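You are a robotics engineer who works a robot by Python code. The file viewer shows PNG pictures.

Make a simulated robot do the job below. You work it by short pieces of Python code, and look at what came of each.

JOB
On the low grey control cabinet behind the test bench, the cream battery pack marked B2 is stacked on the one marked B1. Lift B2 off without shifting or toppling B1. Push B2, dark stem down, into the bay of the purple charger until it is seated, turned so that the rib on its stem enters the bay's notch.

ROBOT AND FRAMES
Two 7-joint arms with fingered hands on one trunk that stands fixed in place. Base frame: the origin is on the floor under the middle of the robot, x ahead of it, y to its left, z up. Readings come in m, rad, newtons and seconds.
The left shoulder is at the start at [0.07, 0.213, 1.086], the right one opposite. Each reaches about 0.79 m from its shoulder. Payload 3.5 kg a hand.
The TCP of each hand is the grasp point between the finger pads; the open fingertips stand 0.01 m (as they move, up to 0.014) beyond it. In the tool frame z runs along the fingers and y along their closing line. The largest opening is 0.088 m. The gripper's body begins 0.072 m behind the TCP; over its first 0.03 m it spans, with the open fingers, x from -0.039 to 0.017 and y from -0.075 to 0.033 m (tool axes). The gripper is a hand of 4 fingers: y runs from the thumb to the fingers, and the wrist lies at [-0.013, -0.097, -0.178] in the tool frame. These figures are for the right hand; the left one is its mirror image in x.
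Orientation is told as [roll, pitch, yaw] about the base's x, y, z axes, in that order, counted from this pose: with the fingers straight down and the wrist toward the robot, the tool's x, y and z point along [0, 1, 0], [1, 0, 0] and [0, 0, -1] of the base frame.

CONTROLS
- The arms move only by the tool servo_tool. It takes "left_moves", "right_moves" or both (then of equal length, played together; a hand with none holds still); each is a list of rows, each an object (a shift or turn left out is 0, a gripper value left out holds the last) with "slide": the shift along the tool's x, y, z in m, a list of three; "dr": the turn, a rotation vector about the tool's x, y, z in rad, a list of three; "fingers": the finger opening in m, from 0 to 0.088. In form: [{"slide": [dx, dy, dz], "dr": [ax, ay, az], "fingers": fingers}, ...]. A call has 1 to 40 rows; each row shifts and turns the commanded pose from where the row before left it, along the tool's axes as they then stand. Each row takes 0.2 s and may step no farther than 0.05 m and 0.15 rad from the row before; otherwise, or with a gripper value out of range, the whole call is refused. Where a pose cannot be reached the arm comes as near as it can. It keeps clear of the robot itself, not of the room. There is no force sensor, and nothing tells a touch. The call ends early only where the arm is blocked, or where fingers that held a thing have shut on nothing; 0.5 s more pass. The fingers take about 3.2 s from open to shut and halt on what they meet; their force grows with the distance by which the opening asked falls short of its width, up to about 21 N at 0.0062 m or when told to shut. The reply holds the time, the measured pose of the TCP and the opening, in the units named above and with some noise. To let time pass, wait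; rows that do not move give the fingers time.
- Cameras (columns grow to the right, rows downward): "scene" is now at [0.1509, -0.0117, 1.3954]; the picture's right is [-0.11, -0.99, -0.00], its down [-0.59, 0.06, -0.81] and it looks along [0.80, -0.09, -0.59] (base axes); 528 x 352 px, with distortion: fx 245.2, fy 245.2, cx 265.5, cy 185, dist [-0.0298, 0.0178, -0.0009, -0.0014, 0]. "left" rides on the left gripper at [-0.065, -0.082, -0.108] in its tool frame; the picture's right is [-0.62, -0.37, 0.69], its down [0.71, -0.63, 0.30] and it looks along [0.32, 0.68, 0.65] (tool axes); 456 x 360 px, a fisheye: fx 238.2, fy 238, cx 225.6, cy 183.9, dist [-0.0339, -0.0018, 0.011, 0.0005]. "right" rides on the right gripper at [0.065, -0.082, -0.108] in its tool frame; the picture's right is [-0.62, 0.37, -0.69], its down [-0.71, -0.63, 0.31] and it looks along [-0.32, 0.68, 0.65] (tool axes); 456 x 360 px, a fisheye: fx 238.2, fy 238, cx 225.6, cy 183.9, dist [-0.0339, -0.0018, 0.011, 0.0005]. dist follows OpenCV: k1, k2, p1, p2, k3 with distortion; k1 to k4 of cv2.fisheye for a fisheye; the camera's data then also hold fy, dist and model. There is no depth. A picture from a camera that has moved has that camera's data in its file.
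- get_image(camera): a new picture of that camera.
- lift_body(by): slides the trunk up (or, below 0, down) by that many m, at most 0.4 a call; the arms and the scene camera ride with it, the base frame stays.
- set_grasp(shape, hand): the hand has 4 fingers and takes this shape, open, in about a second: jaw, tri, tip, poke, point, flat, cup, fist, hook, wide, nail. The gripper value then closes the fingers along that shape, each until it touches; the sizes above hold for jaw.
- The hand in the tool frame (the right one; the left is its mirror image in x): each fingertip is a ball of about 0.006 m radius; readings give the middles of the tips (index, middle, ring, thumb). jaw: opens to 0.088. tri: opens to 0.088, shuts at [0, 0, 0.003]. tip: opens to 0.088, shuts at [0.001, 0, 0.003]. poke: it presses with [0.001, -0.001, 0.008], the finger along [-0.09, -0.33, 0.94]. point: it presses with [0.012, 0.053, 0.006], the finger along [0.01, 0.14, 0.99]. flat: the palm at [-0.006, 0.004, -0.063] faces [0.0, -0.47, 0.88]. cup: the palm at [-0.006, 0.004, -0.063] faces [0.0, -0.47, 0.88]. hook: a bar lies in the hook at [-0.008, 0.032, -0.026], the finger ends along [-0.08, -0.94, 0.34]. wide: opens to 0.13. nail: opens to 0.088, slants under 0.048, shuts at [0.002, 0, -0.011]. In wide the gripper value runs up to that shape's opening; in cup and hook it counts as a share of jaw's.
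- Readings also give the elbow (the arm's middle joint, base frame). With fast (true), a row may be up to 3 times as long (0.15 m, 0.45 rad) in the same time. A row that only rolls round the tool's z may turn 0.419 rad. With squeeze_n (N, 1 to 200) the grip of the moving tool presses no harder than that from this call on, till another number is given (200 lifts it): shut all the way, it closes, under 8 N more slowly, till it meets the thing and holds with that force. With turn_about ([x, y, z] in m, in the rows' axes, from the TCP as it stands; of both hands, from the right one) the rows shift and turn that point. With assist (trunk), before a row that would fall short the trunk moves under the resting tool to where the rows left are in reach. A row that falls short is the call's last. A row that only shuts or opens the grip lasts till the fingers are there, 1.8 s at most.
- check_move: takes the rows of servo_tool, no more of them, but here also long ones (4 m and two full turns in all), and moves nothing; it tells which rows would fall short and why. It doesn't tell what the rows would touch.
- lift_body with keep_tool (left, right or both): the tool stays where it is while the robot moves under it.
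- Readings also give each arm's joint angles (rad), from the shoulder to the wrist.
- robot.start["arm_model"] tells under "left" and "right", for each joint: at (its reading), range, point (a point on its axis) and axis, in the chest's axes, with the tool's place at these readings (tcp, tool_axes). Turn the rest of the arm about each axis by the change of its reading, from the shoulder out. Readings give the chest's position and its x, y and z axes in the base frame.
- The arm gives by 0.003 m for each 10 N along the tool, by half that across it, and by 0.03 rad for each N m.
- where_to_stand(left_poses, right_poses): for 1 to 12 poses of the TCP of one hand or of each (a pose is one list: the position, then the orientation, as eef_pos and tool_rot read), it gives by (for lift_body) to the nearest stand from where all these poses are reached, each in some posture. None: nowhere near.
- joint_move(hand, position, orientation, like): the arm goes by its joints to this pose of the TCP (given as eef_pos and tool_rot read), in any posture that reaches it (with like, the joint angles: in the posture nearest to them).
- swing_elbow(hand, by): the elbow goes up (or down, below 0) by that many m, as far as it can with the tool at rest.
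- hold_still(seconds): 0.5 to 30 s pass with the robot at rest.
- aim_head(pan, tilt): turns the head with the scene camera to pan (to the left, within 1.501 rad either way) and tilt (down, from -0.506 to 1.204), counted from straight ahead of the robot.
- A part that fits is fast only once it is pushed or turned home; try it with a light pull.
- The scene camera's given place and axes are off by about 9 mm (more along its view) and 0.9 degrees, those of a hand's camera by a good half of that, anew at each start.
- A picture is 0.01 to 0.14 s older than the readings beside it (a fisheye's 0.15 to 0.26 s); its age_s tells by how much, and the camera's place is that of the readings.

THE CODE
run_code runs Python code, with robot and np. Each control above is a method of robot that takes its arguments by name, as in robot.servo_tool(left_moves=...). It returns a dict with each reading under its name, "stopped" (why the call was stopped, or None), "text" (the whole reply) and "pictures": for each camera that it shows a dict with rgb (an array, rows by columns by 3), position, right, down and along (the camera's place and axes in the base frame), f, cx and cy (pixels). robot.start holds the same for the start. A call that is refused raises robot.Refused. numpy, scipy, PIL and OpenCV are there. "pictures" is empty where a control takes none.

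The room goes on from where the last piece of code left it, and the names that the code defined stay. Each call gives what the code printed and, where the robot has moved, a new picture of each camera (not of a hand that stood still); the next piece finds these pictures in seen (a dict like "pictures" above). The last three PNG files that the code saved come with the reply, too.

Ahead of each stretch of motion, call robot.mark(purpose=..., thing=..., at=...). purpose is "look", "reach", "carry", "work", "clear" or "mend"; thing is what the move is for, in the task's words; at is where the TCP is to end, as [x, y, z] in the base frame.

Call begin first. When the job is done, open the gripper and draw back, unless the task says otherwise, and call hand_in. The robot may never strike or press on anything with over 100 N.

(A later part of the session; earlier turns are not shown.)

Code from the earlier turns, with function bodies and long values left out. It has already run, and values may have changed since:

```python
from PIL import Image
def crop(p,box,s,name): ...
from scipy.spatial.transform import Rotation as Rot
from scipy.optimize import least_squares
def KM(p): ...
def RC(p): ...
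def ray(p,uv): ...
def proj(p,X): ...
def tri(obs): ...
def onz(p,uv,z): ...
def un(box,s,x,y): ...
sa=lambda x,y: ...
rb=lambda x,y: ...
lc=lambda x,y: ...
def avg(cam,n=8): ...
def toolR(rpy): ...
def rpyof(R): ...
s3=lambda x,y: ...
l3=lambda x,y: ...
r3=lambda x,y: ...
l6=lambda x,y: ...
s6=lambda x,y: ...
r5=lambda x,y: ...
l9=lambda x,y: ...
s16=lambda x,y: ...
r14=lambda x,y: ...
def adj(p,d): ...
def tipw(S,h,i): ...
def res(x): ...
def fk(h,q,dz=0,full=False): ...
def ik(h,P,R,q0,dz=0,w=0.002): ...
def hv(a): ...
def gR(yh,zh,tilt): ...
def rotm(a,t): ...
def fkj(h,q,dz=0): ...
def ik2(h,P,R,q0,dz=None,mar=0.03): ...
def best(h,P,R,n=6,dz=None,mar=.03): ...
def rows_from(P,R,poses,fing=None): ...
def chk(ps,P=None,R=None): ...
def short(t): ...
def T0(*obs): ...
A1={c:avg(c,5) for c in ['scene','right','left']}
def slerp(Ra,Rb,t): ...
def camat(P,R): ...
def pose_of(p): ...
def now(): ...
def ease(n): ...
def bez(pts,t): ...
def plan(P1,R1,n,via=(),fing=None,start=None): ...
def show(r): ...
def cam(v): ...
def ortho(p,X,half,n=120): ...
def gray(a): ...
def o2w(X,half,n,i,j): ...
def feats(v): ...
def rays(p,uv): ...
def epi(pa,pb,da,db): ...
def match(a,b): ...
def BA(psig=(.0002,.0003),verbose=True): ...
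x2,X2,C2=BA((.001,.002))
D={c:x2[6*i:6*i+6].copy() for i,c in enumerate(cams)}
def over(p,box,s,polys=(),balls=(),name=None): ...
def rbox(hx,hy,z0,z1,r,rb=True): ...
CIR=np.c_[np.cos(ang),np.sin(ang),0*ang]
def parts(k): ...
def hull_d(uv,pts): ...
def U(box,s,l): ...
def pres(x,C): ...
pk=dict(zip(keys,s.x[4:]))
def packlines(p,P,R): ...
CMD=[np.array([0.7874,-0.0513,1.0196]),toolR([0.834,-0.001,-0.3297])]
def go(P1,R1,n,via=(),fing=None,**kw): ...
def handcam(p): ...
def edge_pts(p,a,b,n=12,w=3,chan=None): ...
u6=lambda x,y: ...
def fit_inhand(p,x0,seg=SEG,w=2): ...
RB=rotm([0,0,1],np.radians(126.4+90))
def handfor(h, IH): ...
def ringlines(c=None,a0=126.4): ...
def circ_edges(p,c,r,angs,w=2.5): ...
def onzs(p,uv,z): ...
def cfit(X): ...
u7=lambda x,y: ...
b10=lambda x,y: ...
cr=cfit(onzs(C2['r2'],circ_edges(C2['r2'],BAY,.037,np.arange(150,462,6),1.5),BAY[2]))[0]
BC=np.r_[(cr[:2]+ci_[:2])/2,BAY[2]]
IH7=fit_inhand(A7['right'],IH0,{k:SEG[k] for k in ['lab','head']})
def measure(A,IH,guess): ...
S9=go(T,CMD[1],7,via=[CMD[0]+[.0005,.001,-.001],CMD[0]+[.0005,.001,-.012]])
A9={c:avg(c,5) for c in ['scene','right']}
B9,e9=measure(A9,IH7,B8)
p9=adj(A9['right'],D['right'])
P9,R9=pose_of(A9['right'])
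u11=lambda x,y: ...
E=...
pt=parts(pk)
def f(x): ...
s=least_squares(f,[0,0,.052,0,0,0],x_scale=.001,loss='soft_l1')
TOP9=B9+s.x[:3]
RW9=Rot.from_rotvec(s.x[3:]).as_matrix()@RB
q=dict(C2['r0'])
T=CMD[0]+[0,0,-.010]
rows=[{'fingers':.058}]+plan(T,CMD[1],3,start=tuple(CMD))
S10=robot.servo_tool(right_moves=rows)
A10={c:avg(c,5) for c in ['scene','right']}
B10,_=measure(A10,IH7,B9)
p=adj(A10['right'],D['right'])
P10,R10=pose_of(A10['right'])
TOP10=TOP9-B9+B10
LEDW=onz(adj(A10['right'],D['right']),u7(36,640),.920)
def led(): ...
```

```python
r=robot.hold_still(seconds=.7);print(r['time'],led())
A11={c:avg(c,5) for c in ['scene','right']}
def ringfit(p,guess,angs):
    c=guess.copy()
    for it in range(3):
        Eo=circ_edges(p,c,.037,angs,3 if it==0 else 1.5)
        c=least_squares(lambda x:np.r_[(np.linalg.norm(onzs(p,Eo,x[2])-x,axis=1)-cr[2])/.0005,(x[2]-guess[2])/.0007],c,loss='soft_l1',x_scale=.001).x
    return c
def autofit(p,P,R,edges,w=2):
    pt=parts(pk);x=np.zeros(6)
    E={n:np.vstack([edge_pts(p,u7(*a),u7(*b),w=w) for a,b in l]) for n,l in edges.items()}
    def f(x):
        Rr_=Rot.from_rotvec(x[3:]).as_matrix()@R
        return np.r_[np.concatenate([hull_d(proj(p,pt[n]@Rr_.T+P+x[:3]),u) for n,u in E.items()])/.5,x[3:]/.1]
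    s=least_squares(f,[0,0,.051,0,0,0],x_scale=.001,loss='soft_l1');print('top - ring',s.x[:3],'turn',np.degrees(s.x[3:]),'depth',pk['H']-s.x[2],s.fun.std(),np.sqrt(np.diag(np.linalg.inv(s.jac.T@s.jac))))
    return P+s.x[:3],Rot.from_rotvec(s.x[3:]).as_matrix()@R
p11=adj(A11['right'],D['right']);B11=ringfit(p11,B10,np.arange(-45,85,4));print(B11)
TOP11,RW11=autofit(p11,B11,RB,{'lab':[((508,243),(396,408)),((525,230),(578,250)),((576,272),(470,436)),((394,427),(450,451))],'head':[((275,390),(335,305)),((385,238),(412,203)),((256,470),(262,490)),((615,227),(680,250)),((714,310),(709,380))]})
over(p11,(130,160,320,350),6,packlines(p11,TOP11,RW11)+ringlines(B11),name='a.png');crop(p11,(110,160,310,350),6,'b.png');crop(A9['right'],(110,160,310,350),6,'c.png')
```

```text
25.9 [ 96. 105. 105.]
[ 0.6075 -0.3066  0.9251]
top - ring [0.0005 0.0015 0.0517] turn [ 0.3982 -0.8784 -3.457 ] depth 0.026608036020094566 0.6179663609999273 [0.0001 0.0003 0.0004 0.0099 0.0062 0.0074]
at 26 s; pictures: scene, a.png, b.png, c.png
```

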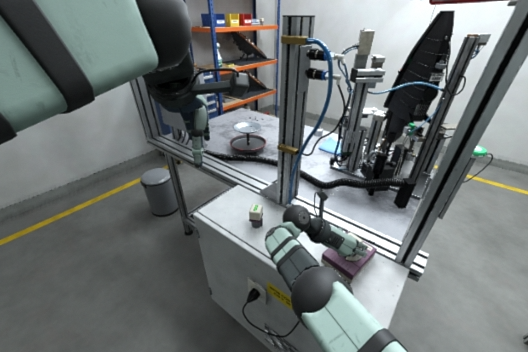

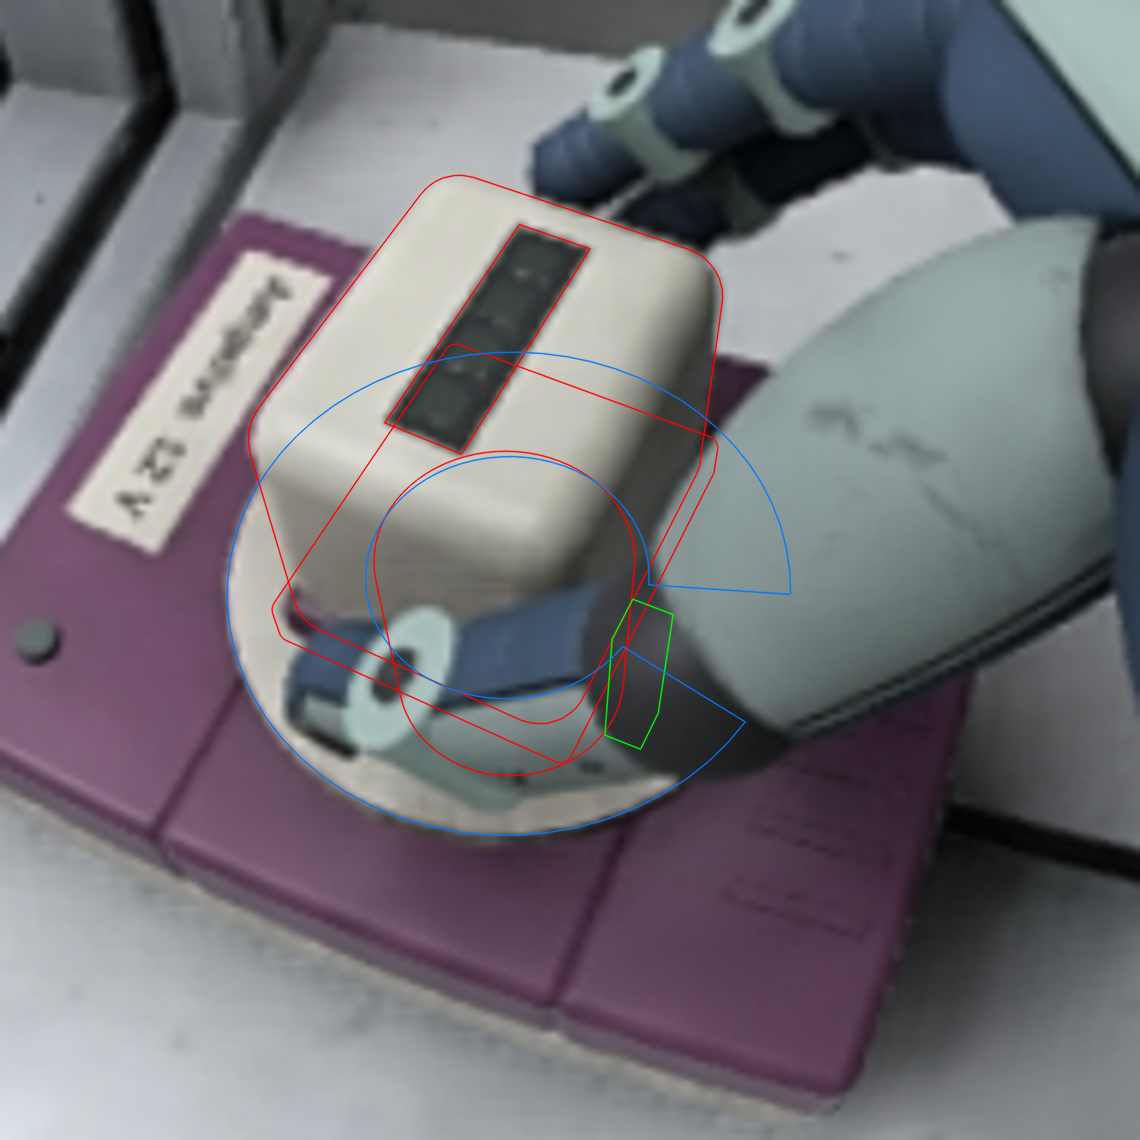

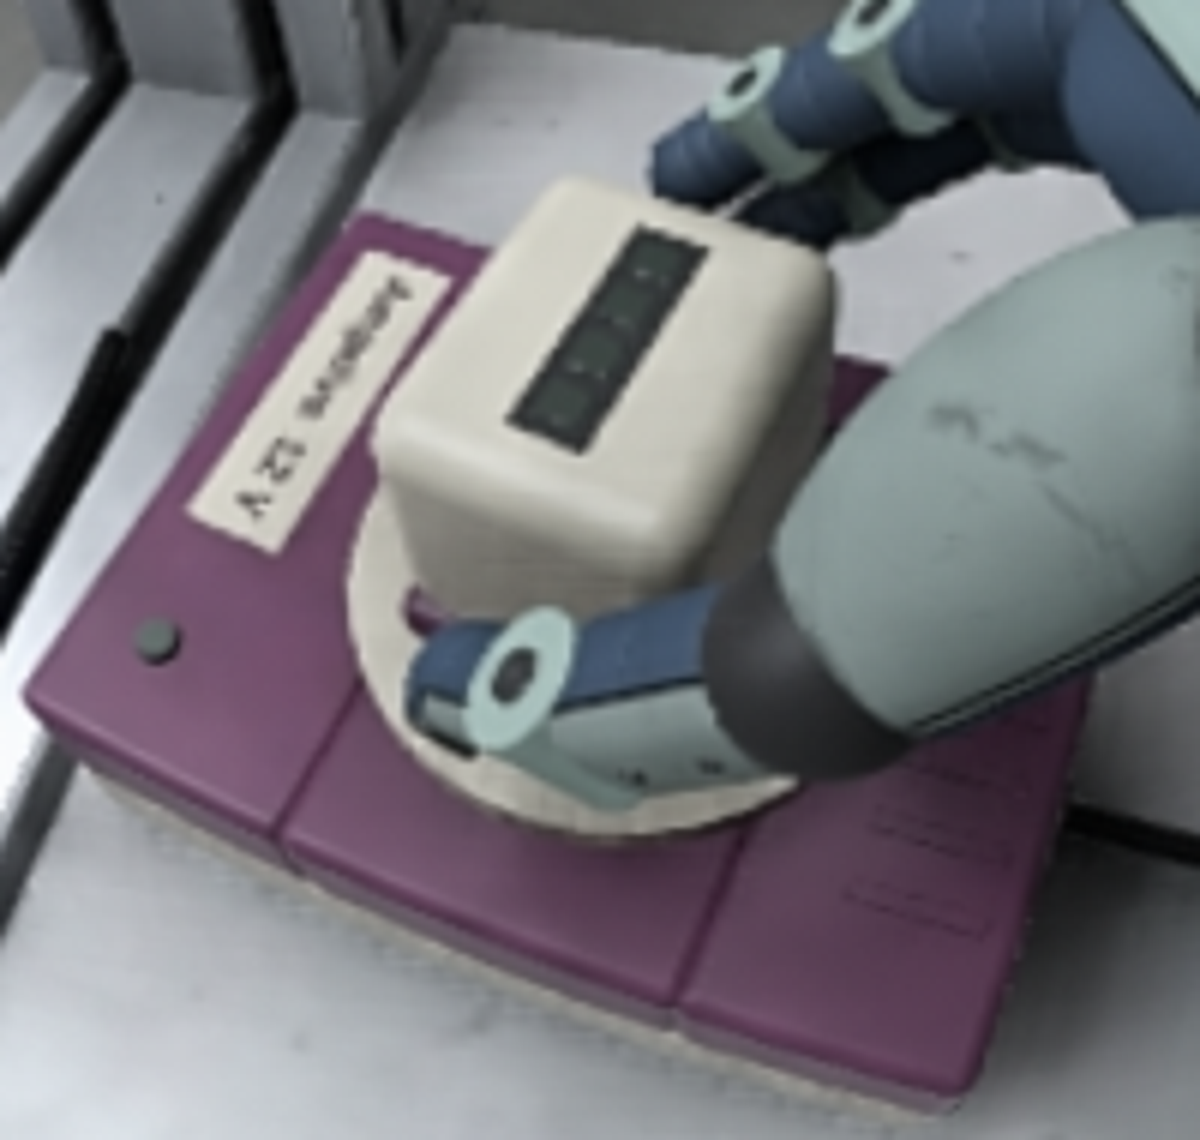

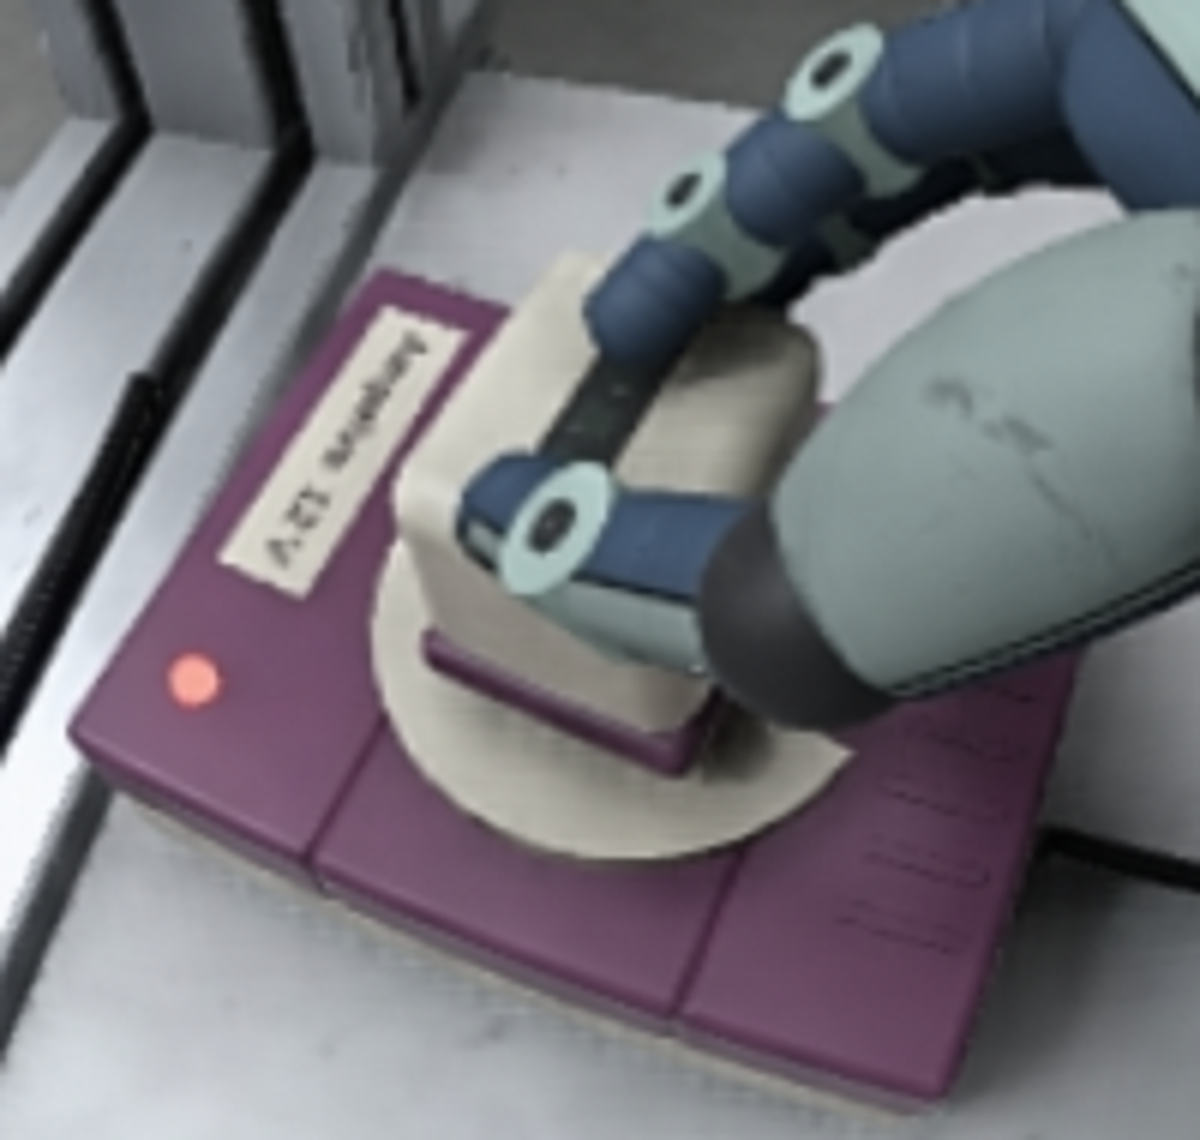

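```python
P11,R11=pose_of(A11['right']);print('pack top in tool',R11.T@(TOP11-P11),'before',IH7[0])
T=CMD[0]+CMD[1]@np.array([0,-.0025,0])+[0,0,-.004]
robot.mark(purpose='work',thing='battery pack B2, check of its seat',at=[float(v) for v in T+[0,0,.006]])
rows=plan(T,CMD[1],2,start=tuple(CMD),fing=[.054,.048])+[{'fingers':0.0}]+plan(T+[0,0,.006],CMD[1],3,start=(T,CMD[1]))
print(robot.check_move(right_moves=rows)['text'])
S12=robot.servo_tool(right_moves=rows,squeeze_n=5);CMD[0]=T+[0,0,.006];show(S12);print(led())
A12={c:avg(c,5) for c in ['scene','right']}
p12=adj(A12['right'],D['right']);B12=ringfit(p12,B11,np.arange(-45,85,4));print(B12)
over(p12,(130,160,320,350),6,packlines(p12,TOP11-B11+B12,RW11)+ringlines(B12),name='a.png');crop(p12,(130,160,320,350),6,'b.png')
```

```text
pack top in tool [ 0.0117 -0.0038 -0.0095] before [ 0.0134 -0.0018 -0.0085]
every row is in reach
right fingertips at the last pose, as now bent (base frame): [[0.583, -0.33, 0.964], [0.577, -0.322, 0.954], [0.582, -0.26, 0.978], [0.636, -0.283, 0.961]]
stopped None
time: 28.3
right_eef_pos: [0.6068, -0.3046, 0.9622]
right_tool_rot: [0.834, 0.013, -2.515]
right_gripper_width: 0.0418
right_shape: tri
right_fingertips: [[0.007, 0.0277, 0.0021], [-0.0069, 0.0284, 0.0037], [-0.021, -0.0065, -0.0524], [-0.0012, -0.0266, 0.0021]]
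right_joint angles: [1.504, -0.396, -0.614, 0.567, 1.148, -1.264, 2.037]
right_elbow: [0.3445, -0.1164, 1.1445]
right joints allow a turn about the tool's z of: [1.047, -1.396]
trunk travel left (down, up): [-0.749, 0.091]
chest position: [0.0057, -0.0009, 1.1858]
cam-derived [ 0.6061 -0.3054  0.9623] [ 0.8339  0.0152 -2.5159]
[ 95. 106. 104.]
[ 0.6072 -0.307   0.925 ]
at 28 s; pictures: scene, right, a.png, b.png
```

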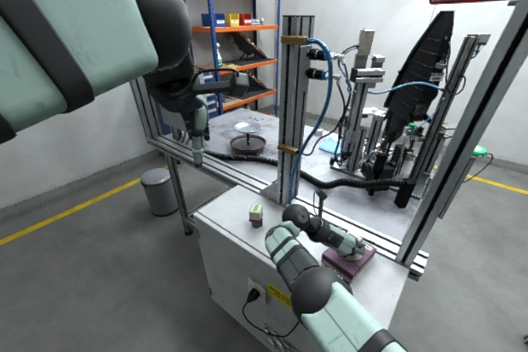

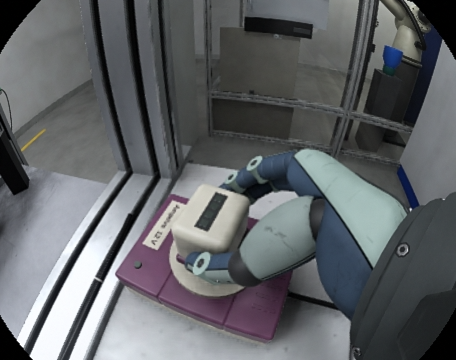

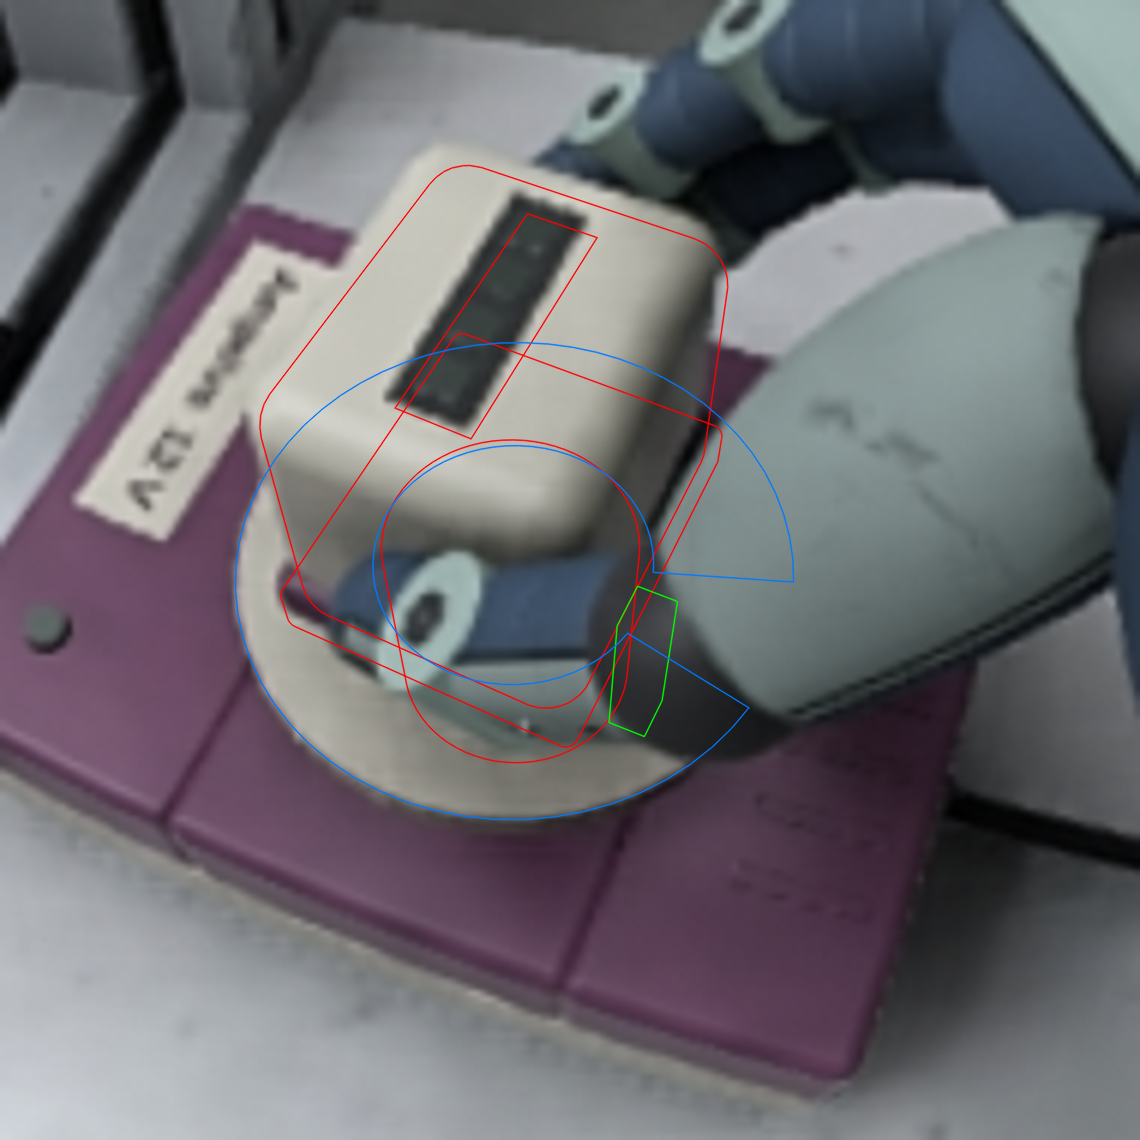

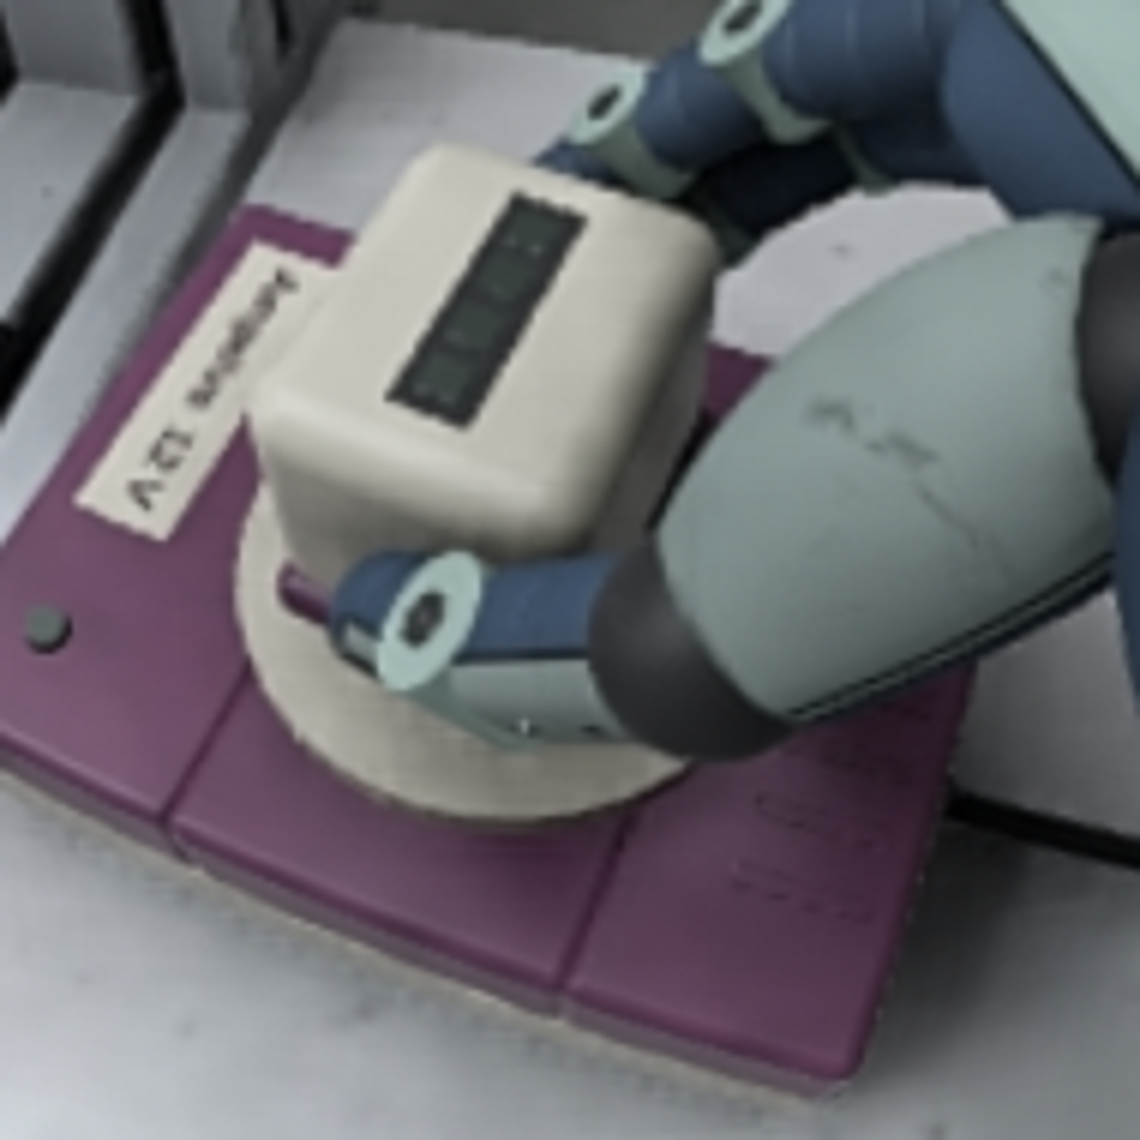

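```python
ED12={'lab':[((506,210),(396,385)),((522,196),(578,213)),((578,238),(480,410)),((396,402),(460,427))],'head':[((360,232),(412,166)),((256,445),(264,470)),((470,148),(670,205)),((718,280),(710,370))]}
TOP12,RW12=autofit(p12,B12,RB,ED12);P12,R12=pose_of(A12['right'])
print('pack top in tool',R12.T@(TOP12-P12))
T=CMD[0]+[0,0,.034]
robot.mark(purpose='mend',thing='battery pack B2',at=[float(v) for v in T])
S13=go(T,CMD[1],7,fing=.022,squeeze_n=200)
A13={c:avg(c,5) for c in ['scene','right']}
p13=adj(A13['right'],D['right']);B13=ringfit(p13,B12,np.arange(-50,100,4));print(B13,led())
TOP13,RW13=autofit(p13,B13,RB,ED12);P13,R13=pose_of(A13['right']);IH13=(R13.T@(TOP13-P13),R13.T@RW13);print(IH13[0],'bay - end',B13-(TOP13-RW13[:,2]*pk['H']))
over(p13,(130,160,320,350),6,packlines(p13,TOP13,RW13)+ringlines(B13),name='a.png');crop(p13,(130,160,320,350),6,'b.png')
```

```text
top - ring [0.0018 0.0023 0.0559] turn [-1.3603  0.0388 -1.2098] depth 0.022405622232362254 0.6739815995676117 [0.0001 0.0003 0.0004 0.0089 0.0063 0.0079]
pack top in tool [ 0.0144 -0.0031 -0.0117]
stopped None
time: 30.0
right_eef_pos: [0.6055, -0.3038, 0.9957]
right_tool_rot: [0.835, 0.016, -2.514]
right_gripper_width: 0.0368
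right_shape: tri
right_fingertips: [[0.0069, 0.0272, 0.0045], [-0.0073, 0.0273, 0.0028], [-0.0201, -0.0041, -0.0555], [0.0007, -0.0247, 0.0028]]
right_joint angles: [1.602, -0.412, -0.56, 0.632, 1.215, -1.239, 1.944]
right_elbow: [0.3485, -0.1087, 1.1727]
right joints allow a turn about the tool's z of: [1.047, -0.873]
trunk travel left (down, up): [-0.749, 0.091]
chest position: [0.0058, -0.0008, 1.1859]
cam-derived [ 0.606  -0.3047  0.9956] [ 0.833   0.0158 -2.5157]
cmd [ 0.6059 -0.3042  0.9966] [ 0.8361  0.014  -2.5095]
[ 0.6085 -0.3072  0.9252] [ 97. 103. 104.]
top - ring [0.0005 0.0026 0.0898] turn [ 0.1265 -0.8568 -1.7861] depth -0.0114626184873146 0.9373663680993554 [0.0002 0.0004 0.0005 0.0086 0.0073 0.0074]
[ 0.0153 -0.0028 -0.0118] bay - end [-0.0016 -0.0028 -0.0115]
at 30 s; pictures: scene, right, a.png, b.png
```

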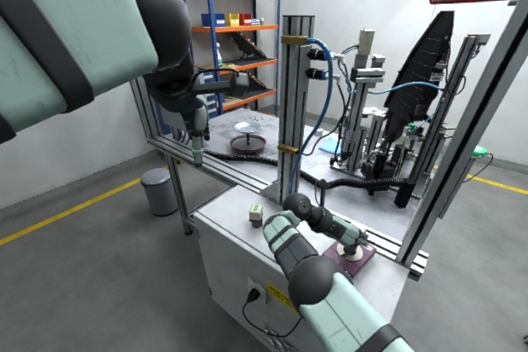

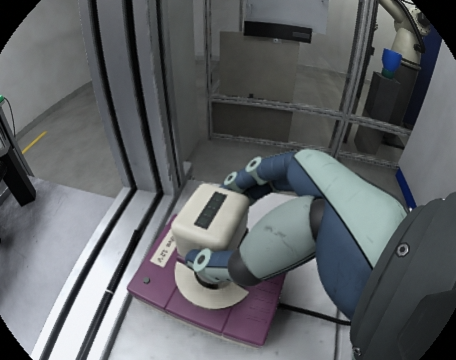

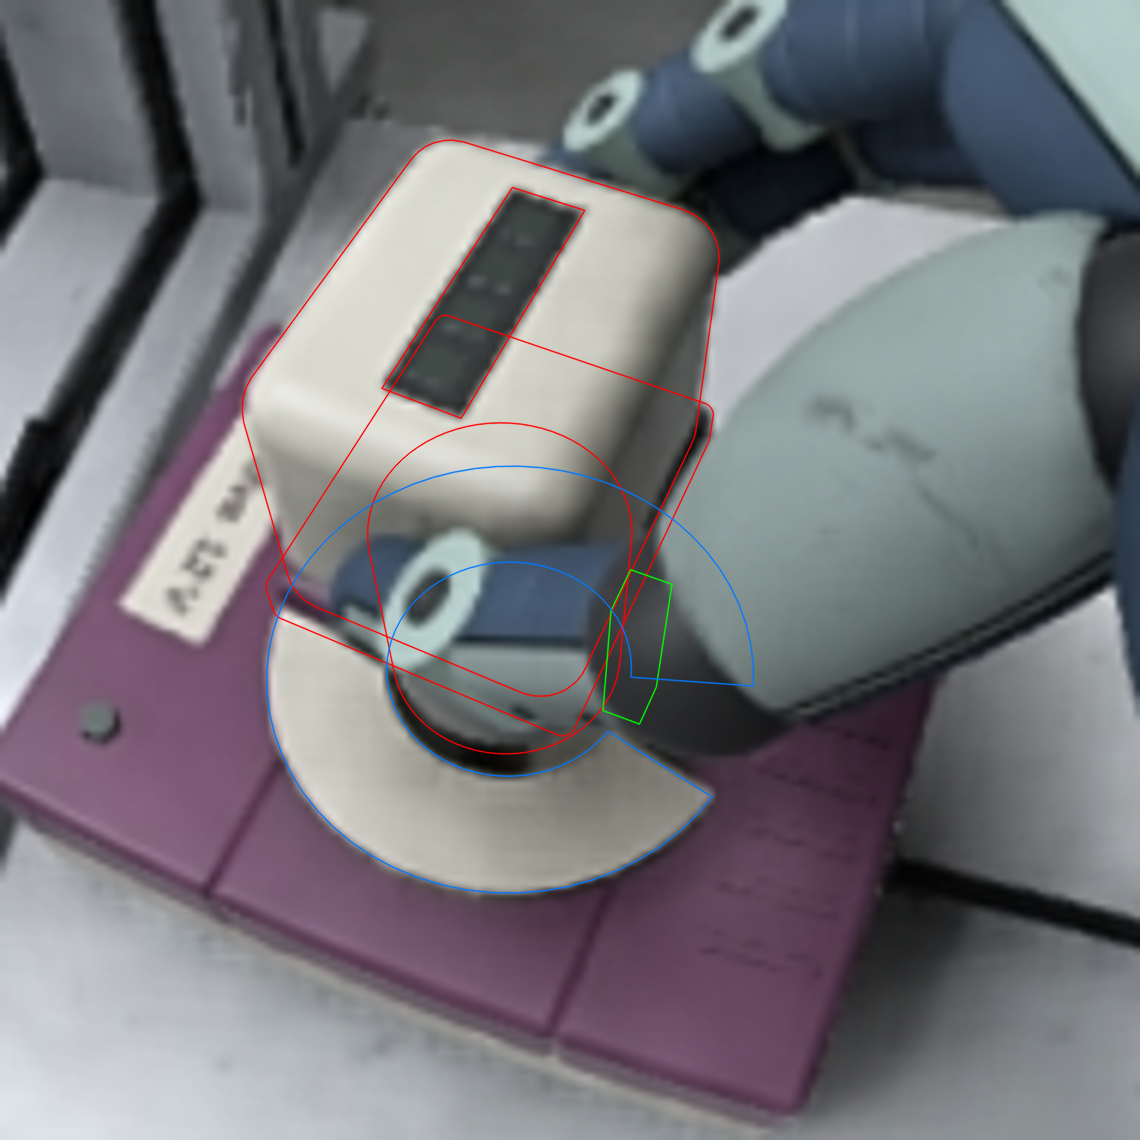

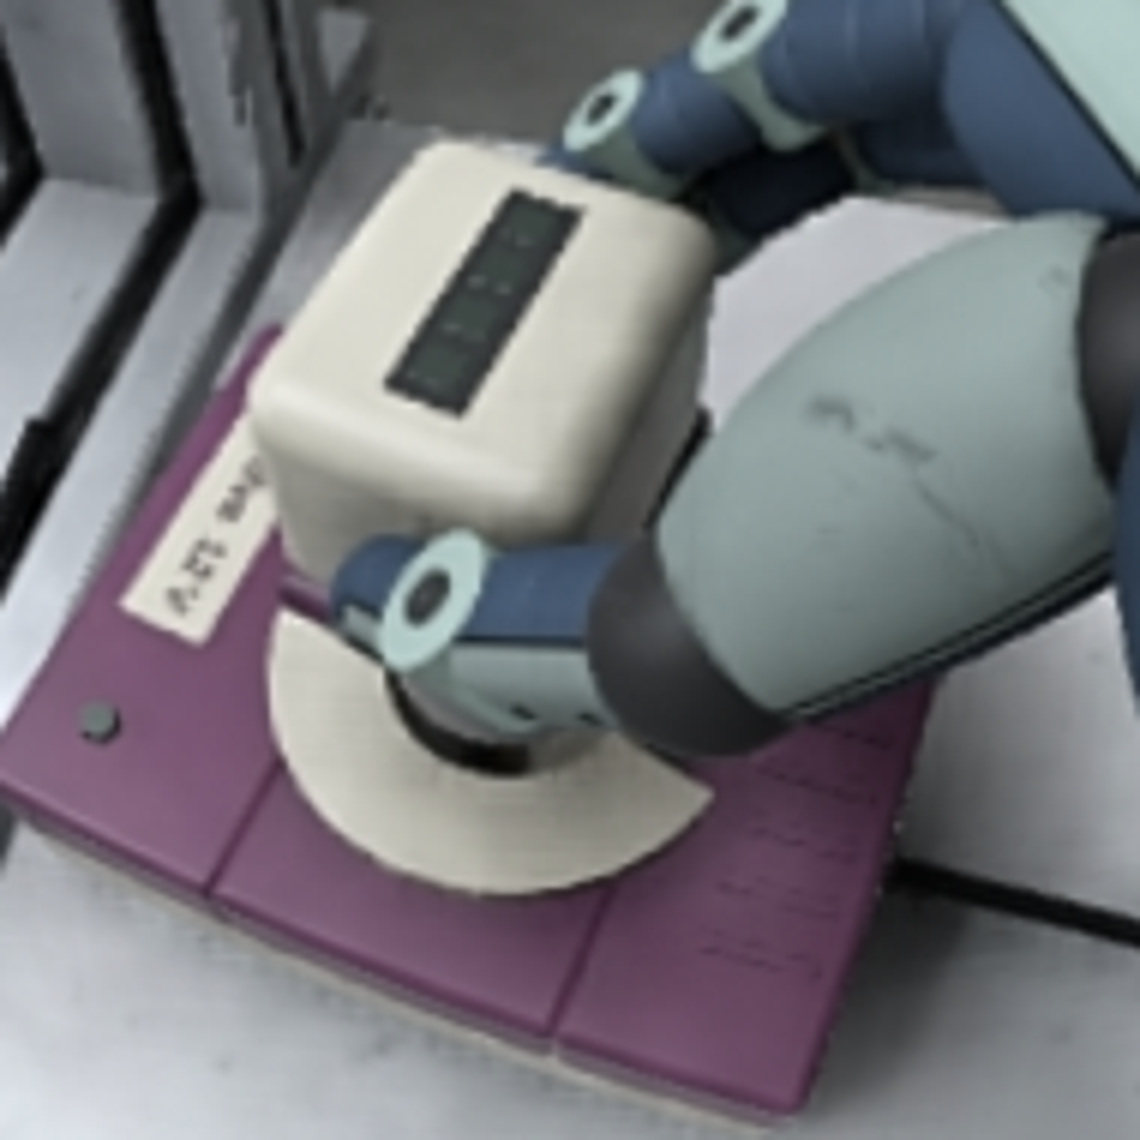

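```python
d=np.array([-.0009,-.002,0]);T=CMD[0]+d+[0,0,-.041];Rz=rotm([0,0,1],np.radians(1.0))@CMD[1]
zs=[-.002,-.006,-.011,-.016,-.022,-.028,-.033,-.037,-.0395,-.041]
ps=[(CMD[0]+d*min(1,(i+1)/2)+[0,0,z],slerp(CMD[1],Rz,min(1,(i+1)/2))) for i,z in enumerate(zs)]
rows=rows_from(*CMD,ps,fing=.034);c=robot.check_move(right_moves=rows)['text'];assert 'every row' in c,c
robot.mark(purpose='work',thing='battery pack B2 into the charger bay',at=[float(v) for v in T])
S14=robot.servo_tool(right_moves=rows,squeeze_n=12);CMD[:]=[T,Rz];show(S14);print(T,led())
A14={c:avg(c,5) for c in ['scene','right']}
p14=adj(A14['right'],D['right']);B14=ringfit(p14,B12,np.arange(-45,85,4));print(B14)
TOP14,RW14=autofit(p14,B14,RB,ED12,3)
over(p14,(110,160,310,350),6,packlines(p14,TOP14,RW14)+ringlines(B14),name='a.png');
```

```text
stopped None
time: 32.2
right_eef_pos: [0.6043, -0.3056, 0.9549]
right_tool_rot: [0.835, 0.013, -2.5]
right_gripper_width: 0.0393
right_shape: tri
right_fingertips: [[0.0069, 0.0272, 0.0045], [-0.0085, 0.0275, 0.0042], [-0.0201, -0.0041, -0.0555], [-0.0005, -0.0258, 0.0029]]
right_joint angles: [1.513, -0.391, -0.543, 0.585, 1.192, -1.192, 2.009]
right_elbow: [0.3467, -0.114, 1.1429]
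right joints allow a turn about the tool's z of: [1.047, -1.571]
trunk travel left (down, up): [-0.749, 0.091]
chest position: [0.0055, -0.0008, 1.1859]
cam-derived [ 0.6052 -0.3057  0.9562] [ 0.8346  0.0151 -2.4981]
[ 0.605  -0.3062  0.9556] [114. 101. 115.]
[ 0.609  -0.3049  0.9246]
top - ring [-0.0007  0.      0.0504] turn [-0.1029 -1.3169 -0.9657] depth 0.027911692974706657 0.7971635152840061 [0.0002 0.0004 0.0005 0.009  0.0073 0.0079]
at 32 s; pictures: scene, right, a.png
```

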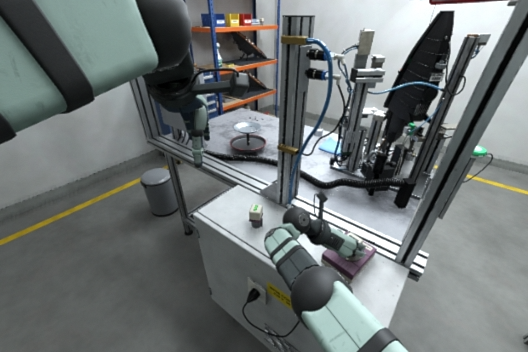

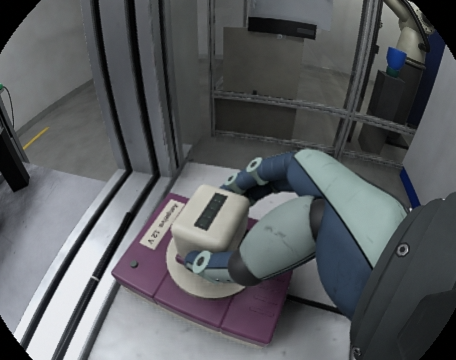

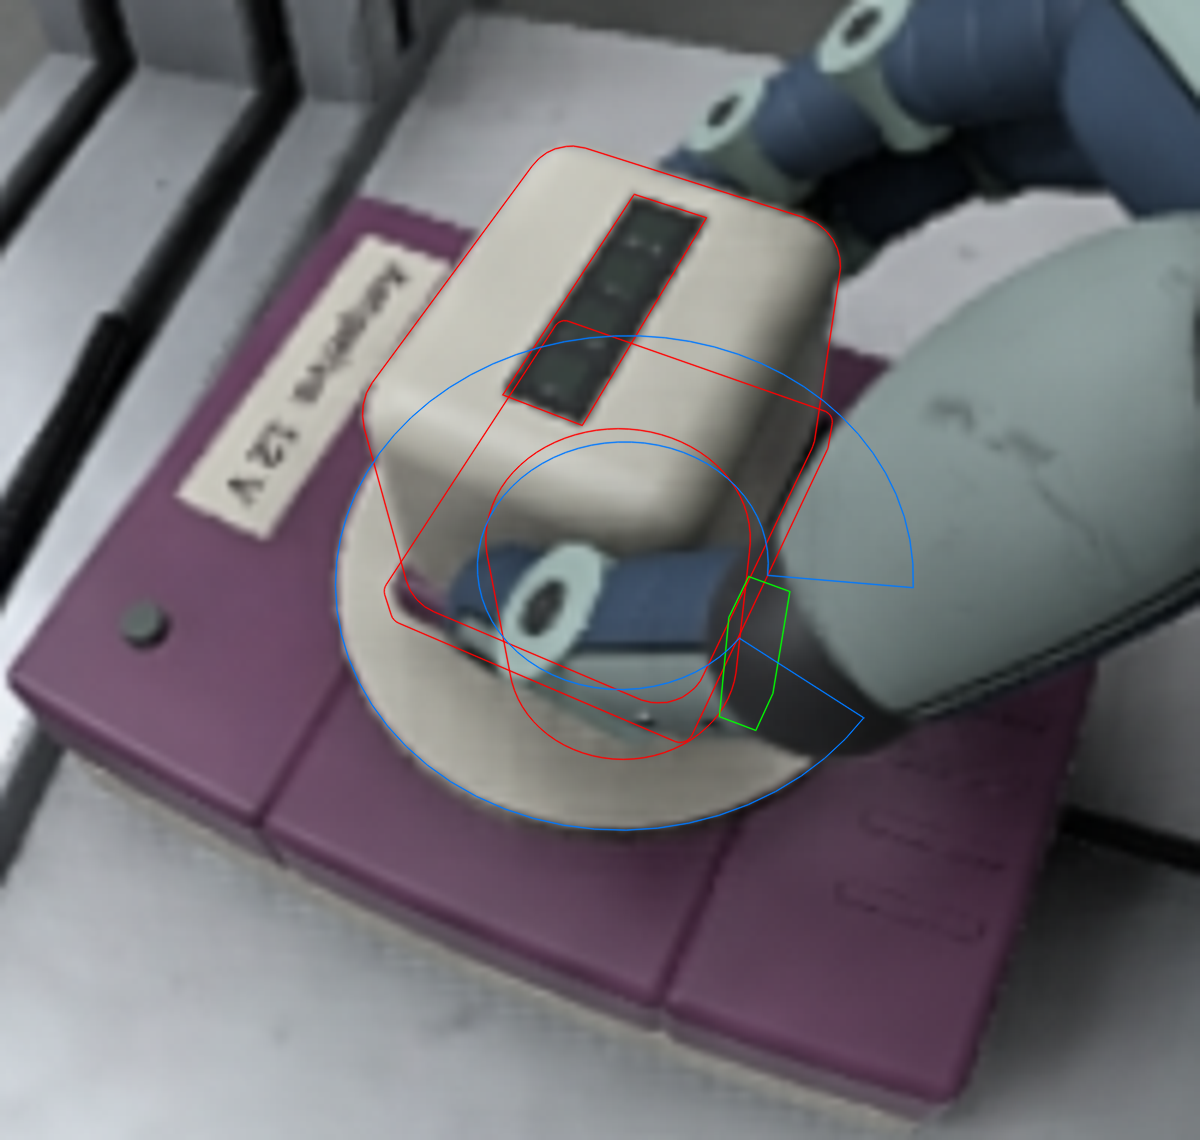

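```python
T=CMD[0]+[0,0,-.004]
robot.mark(purpose='work',thing='battery pack B2 into the charger bay',at=[float(v) for v in T])
S15=go(T,CMD[1],3,fing=.031,squeeze_n=200)
A15={c:avg(c,5) for c in ['scene','right']}
p15=adj(A15['right'],D['right']);B15=ringfit(p15,B14,np.arange(-45,85,4));print(B15)
TOP15,RW15=autofit(p15,B15,RB,ED12,3)
over(p15,(110,160,310,350),6,packlines(p15,TOP15,RW15)+ringlines(B15),name='a.png');
```

```text
stopped None
time: 33.0
right_eef_pos: [0.6044, -0.3053, 0.9545]
right_tool_rot: [0.841, 0.014, -2.499]
right_gripper_width: 0.0367
right_shape: tri
right_fingertips: [[0.007, 0.0264, 0.0026], [-0.0074, 0.0276, 0.0039], [-0.0201, -0.0041, -0.0555], [0.001, -0.0262, 0.002]]
right_joint angles: [1.508, -0.391, -0.552, 0.579, 1.187, -1.194, 2.018]
right_elbow: [0.3446, -0.1146, 1.145]
right joints allow a turn about the tool's z of: [1.047, -1.571]
trunk travel left (down, up): [-0.749, 0.091]
chest position: [0.0025, 0.0001, 1.1861]
cam-derived [ 0.6045 -0.306   0.9562] [ 0.8393  0.0147 -2.4986]
cmd [ 0.605  -0.3062  0.9516] [ 0.8361  0.014  -2.492 ]
[ 0.6074 -0.3065  0.9245]
top - ring [0.0004 0.0011 0.0517] turn [ 1.0506 -0.698  -0.5474] depth 0.02657211913836903 1.1647631060744226 [0.0001 0.0003 0.0004 0.0088 0.0063 0.008 ]
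at 33 s; pictures: scene, a.png
```

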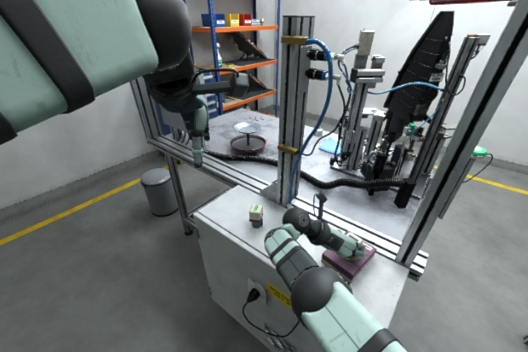

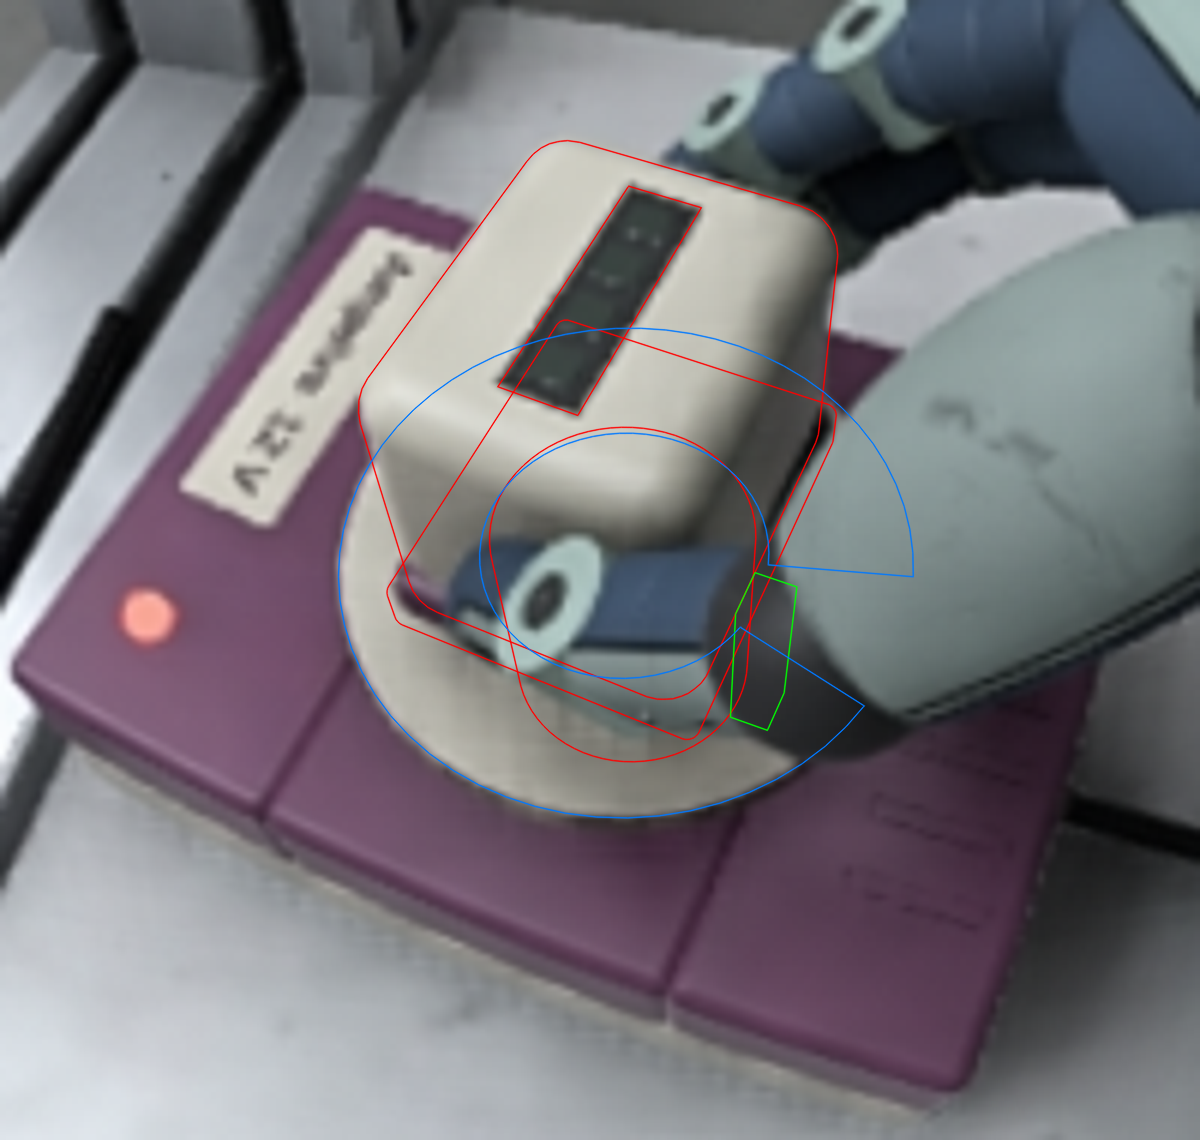

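```python
T=CMD[0]+[0,0,.008]
robot.mark(purpose='work',thing='battery pack B2, check of its seat',at=[float(v) for v in T])
S16=go(T,CMD[1],5,squeeze_n=3)
A16={c:avg(c,5) for c in ['scene','right']}
p16=adj(A16['right'],D['right']);B16=ringfit(p16,B15,np.arange(-45,85,4));print(B16)
over(p16,(110,160,310,350),6,packlines(p16,TOP15-B15+B16,RW15)+ringlines(B16),name='a.png');
```

```text
stopped None
time: 34.5
right_eef_pos: [0.6048, -0.3059, 0.9582]
right_tool_rot: [0.832, 0.013, -2.499]
right_gripper_width: 0.0414
right_shape: tri
right_fingertips: [[0.007, 0.0264, 0.0026], [-0.0066, 0.0275, 0.0042], [-0.021, -0.0054, -0.0528], [-0.0011, -0.0275, 0.003]]
right_joint angles: [1.525, -0.391, -0.532, 0.592, 1.201, -1.187, 1.998]
right_elbow: [0.3456, -0.1103, 1.1483]
right joints allow a turn about the tool's z of: [1.047, -1.396]
trunk travel left (down, up): [-0.749, 0.091]
chest position: [0.0048, -0.0005, 1.1855]
cam-derived [ 0.6055 -0.3061  0.9591] [ 0.8319  0.015  -2.5015]
cmd [ 0.605  -0.3062  0.9596] [ 0.8361  0.014  -2.492 ]
[ 0.6084 -0.3063  0.9246]
at 34 s; pictures: scene, right, a.png
```

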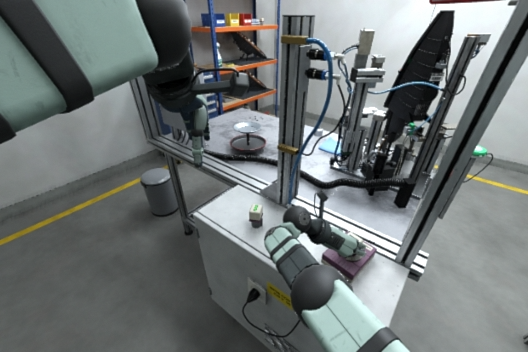

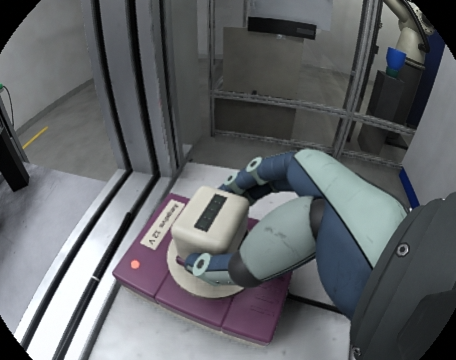

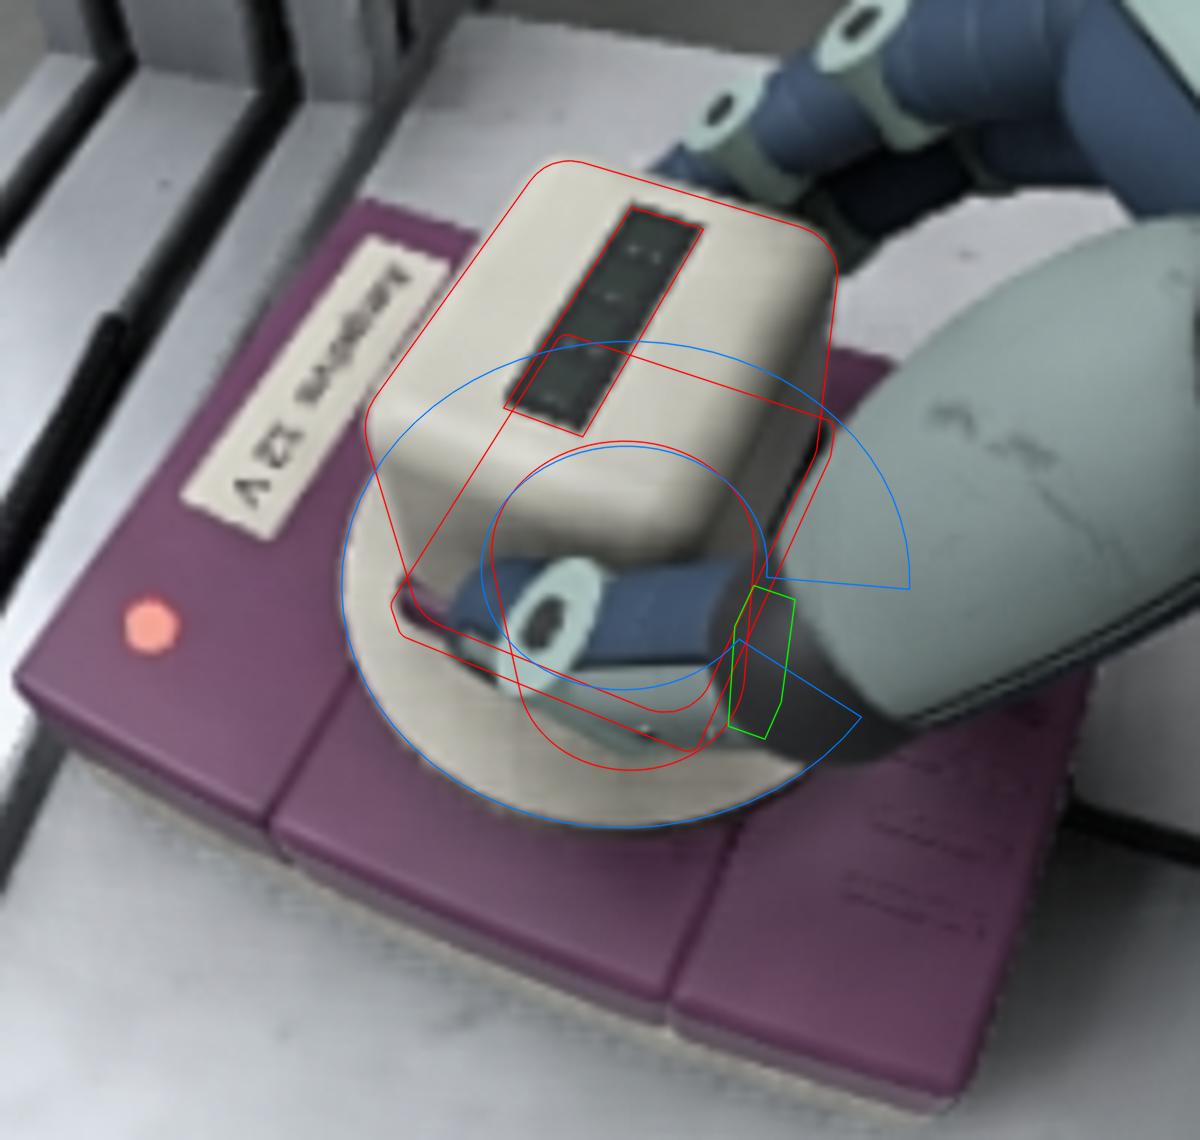

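```python
T=CMD[0]+[-.05,.01,.125];Rn=rotm([0,0,1],np.radians(20))@CMD[1]
rows=[{'fingers':.066}]+plan(T,Rn,8,via=[CMD[0]+[-.005,.007,.06]],fing=.088,start=tuple(CMD))
c=robot.check_move(right_moves=rows)['text'];print(c);assert 'every row' in c
robot.mark(purpose='clear',thing='battery pack B2',at=[float(v) for v in T])
S17=robot.servo_tool(right_moves=rows);CMD[:]=[T,Rn];show(S17)
A17={c:avg(c,5) for c in ['scene','right','left']}
crop(A17['right'],(120,220,320,360),6,'a.png')
p=adj(A17['scene'],D['scene']);over(p,(235,190,395,290),8,name='b.png')
Image.fromarray(np.hstack([over(a['left'],(300,125,360,175),10) for a in (A1,A17)])).save('c.png')
```

```text
every row is in reach
right fingertips at the last pose, as now bent (base frame): [[0.546, -0.322, 1.086], [0.539, -0.317, 1.075], [0.513, -0.262, 1.103], [0.572, -0.272, 1.081]]
stopped None
time: 38.3
right_eef_pos: [0.5554, -0.294, 1.0829]
right_tool_rot: [0.834, 0.013, -2.146]
right_gripper_width: 0.0852
right_shape: tri
right_fingertips: [[0.0074, 0.0493, 0.0019], [-0.0068, 0.05, 0.0032], [-0.021, -0.006, -0.0466], [-0.0007, -0.0497, 0.0017]]
right_joint angles: [2.351, -0.218, 0.265, 1.62, 1.216, -0.429, 2.066]
right_elbow: [0.2948, -0.1411, 1.3687]
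right joints allow a turn about the tool's z of: [1.571, -0.349]
trunk travel left (down, up): [-0.749, 0.091]
chest position: [0.0042, -0.0005, 1.1857]
cam-derived [ 0.5528 -0.2955  1.0831] [ 0.8326  0.0128 -2.1468]
at 38 s; pictures: scene, right, a.png, b.png, c.png
```

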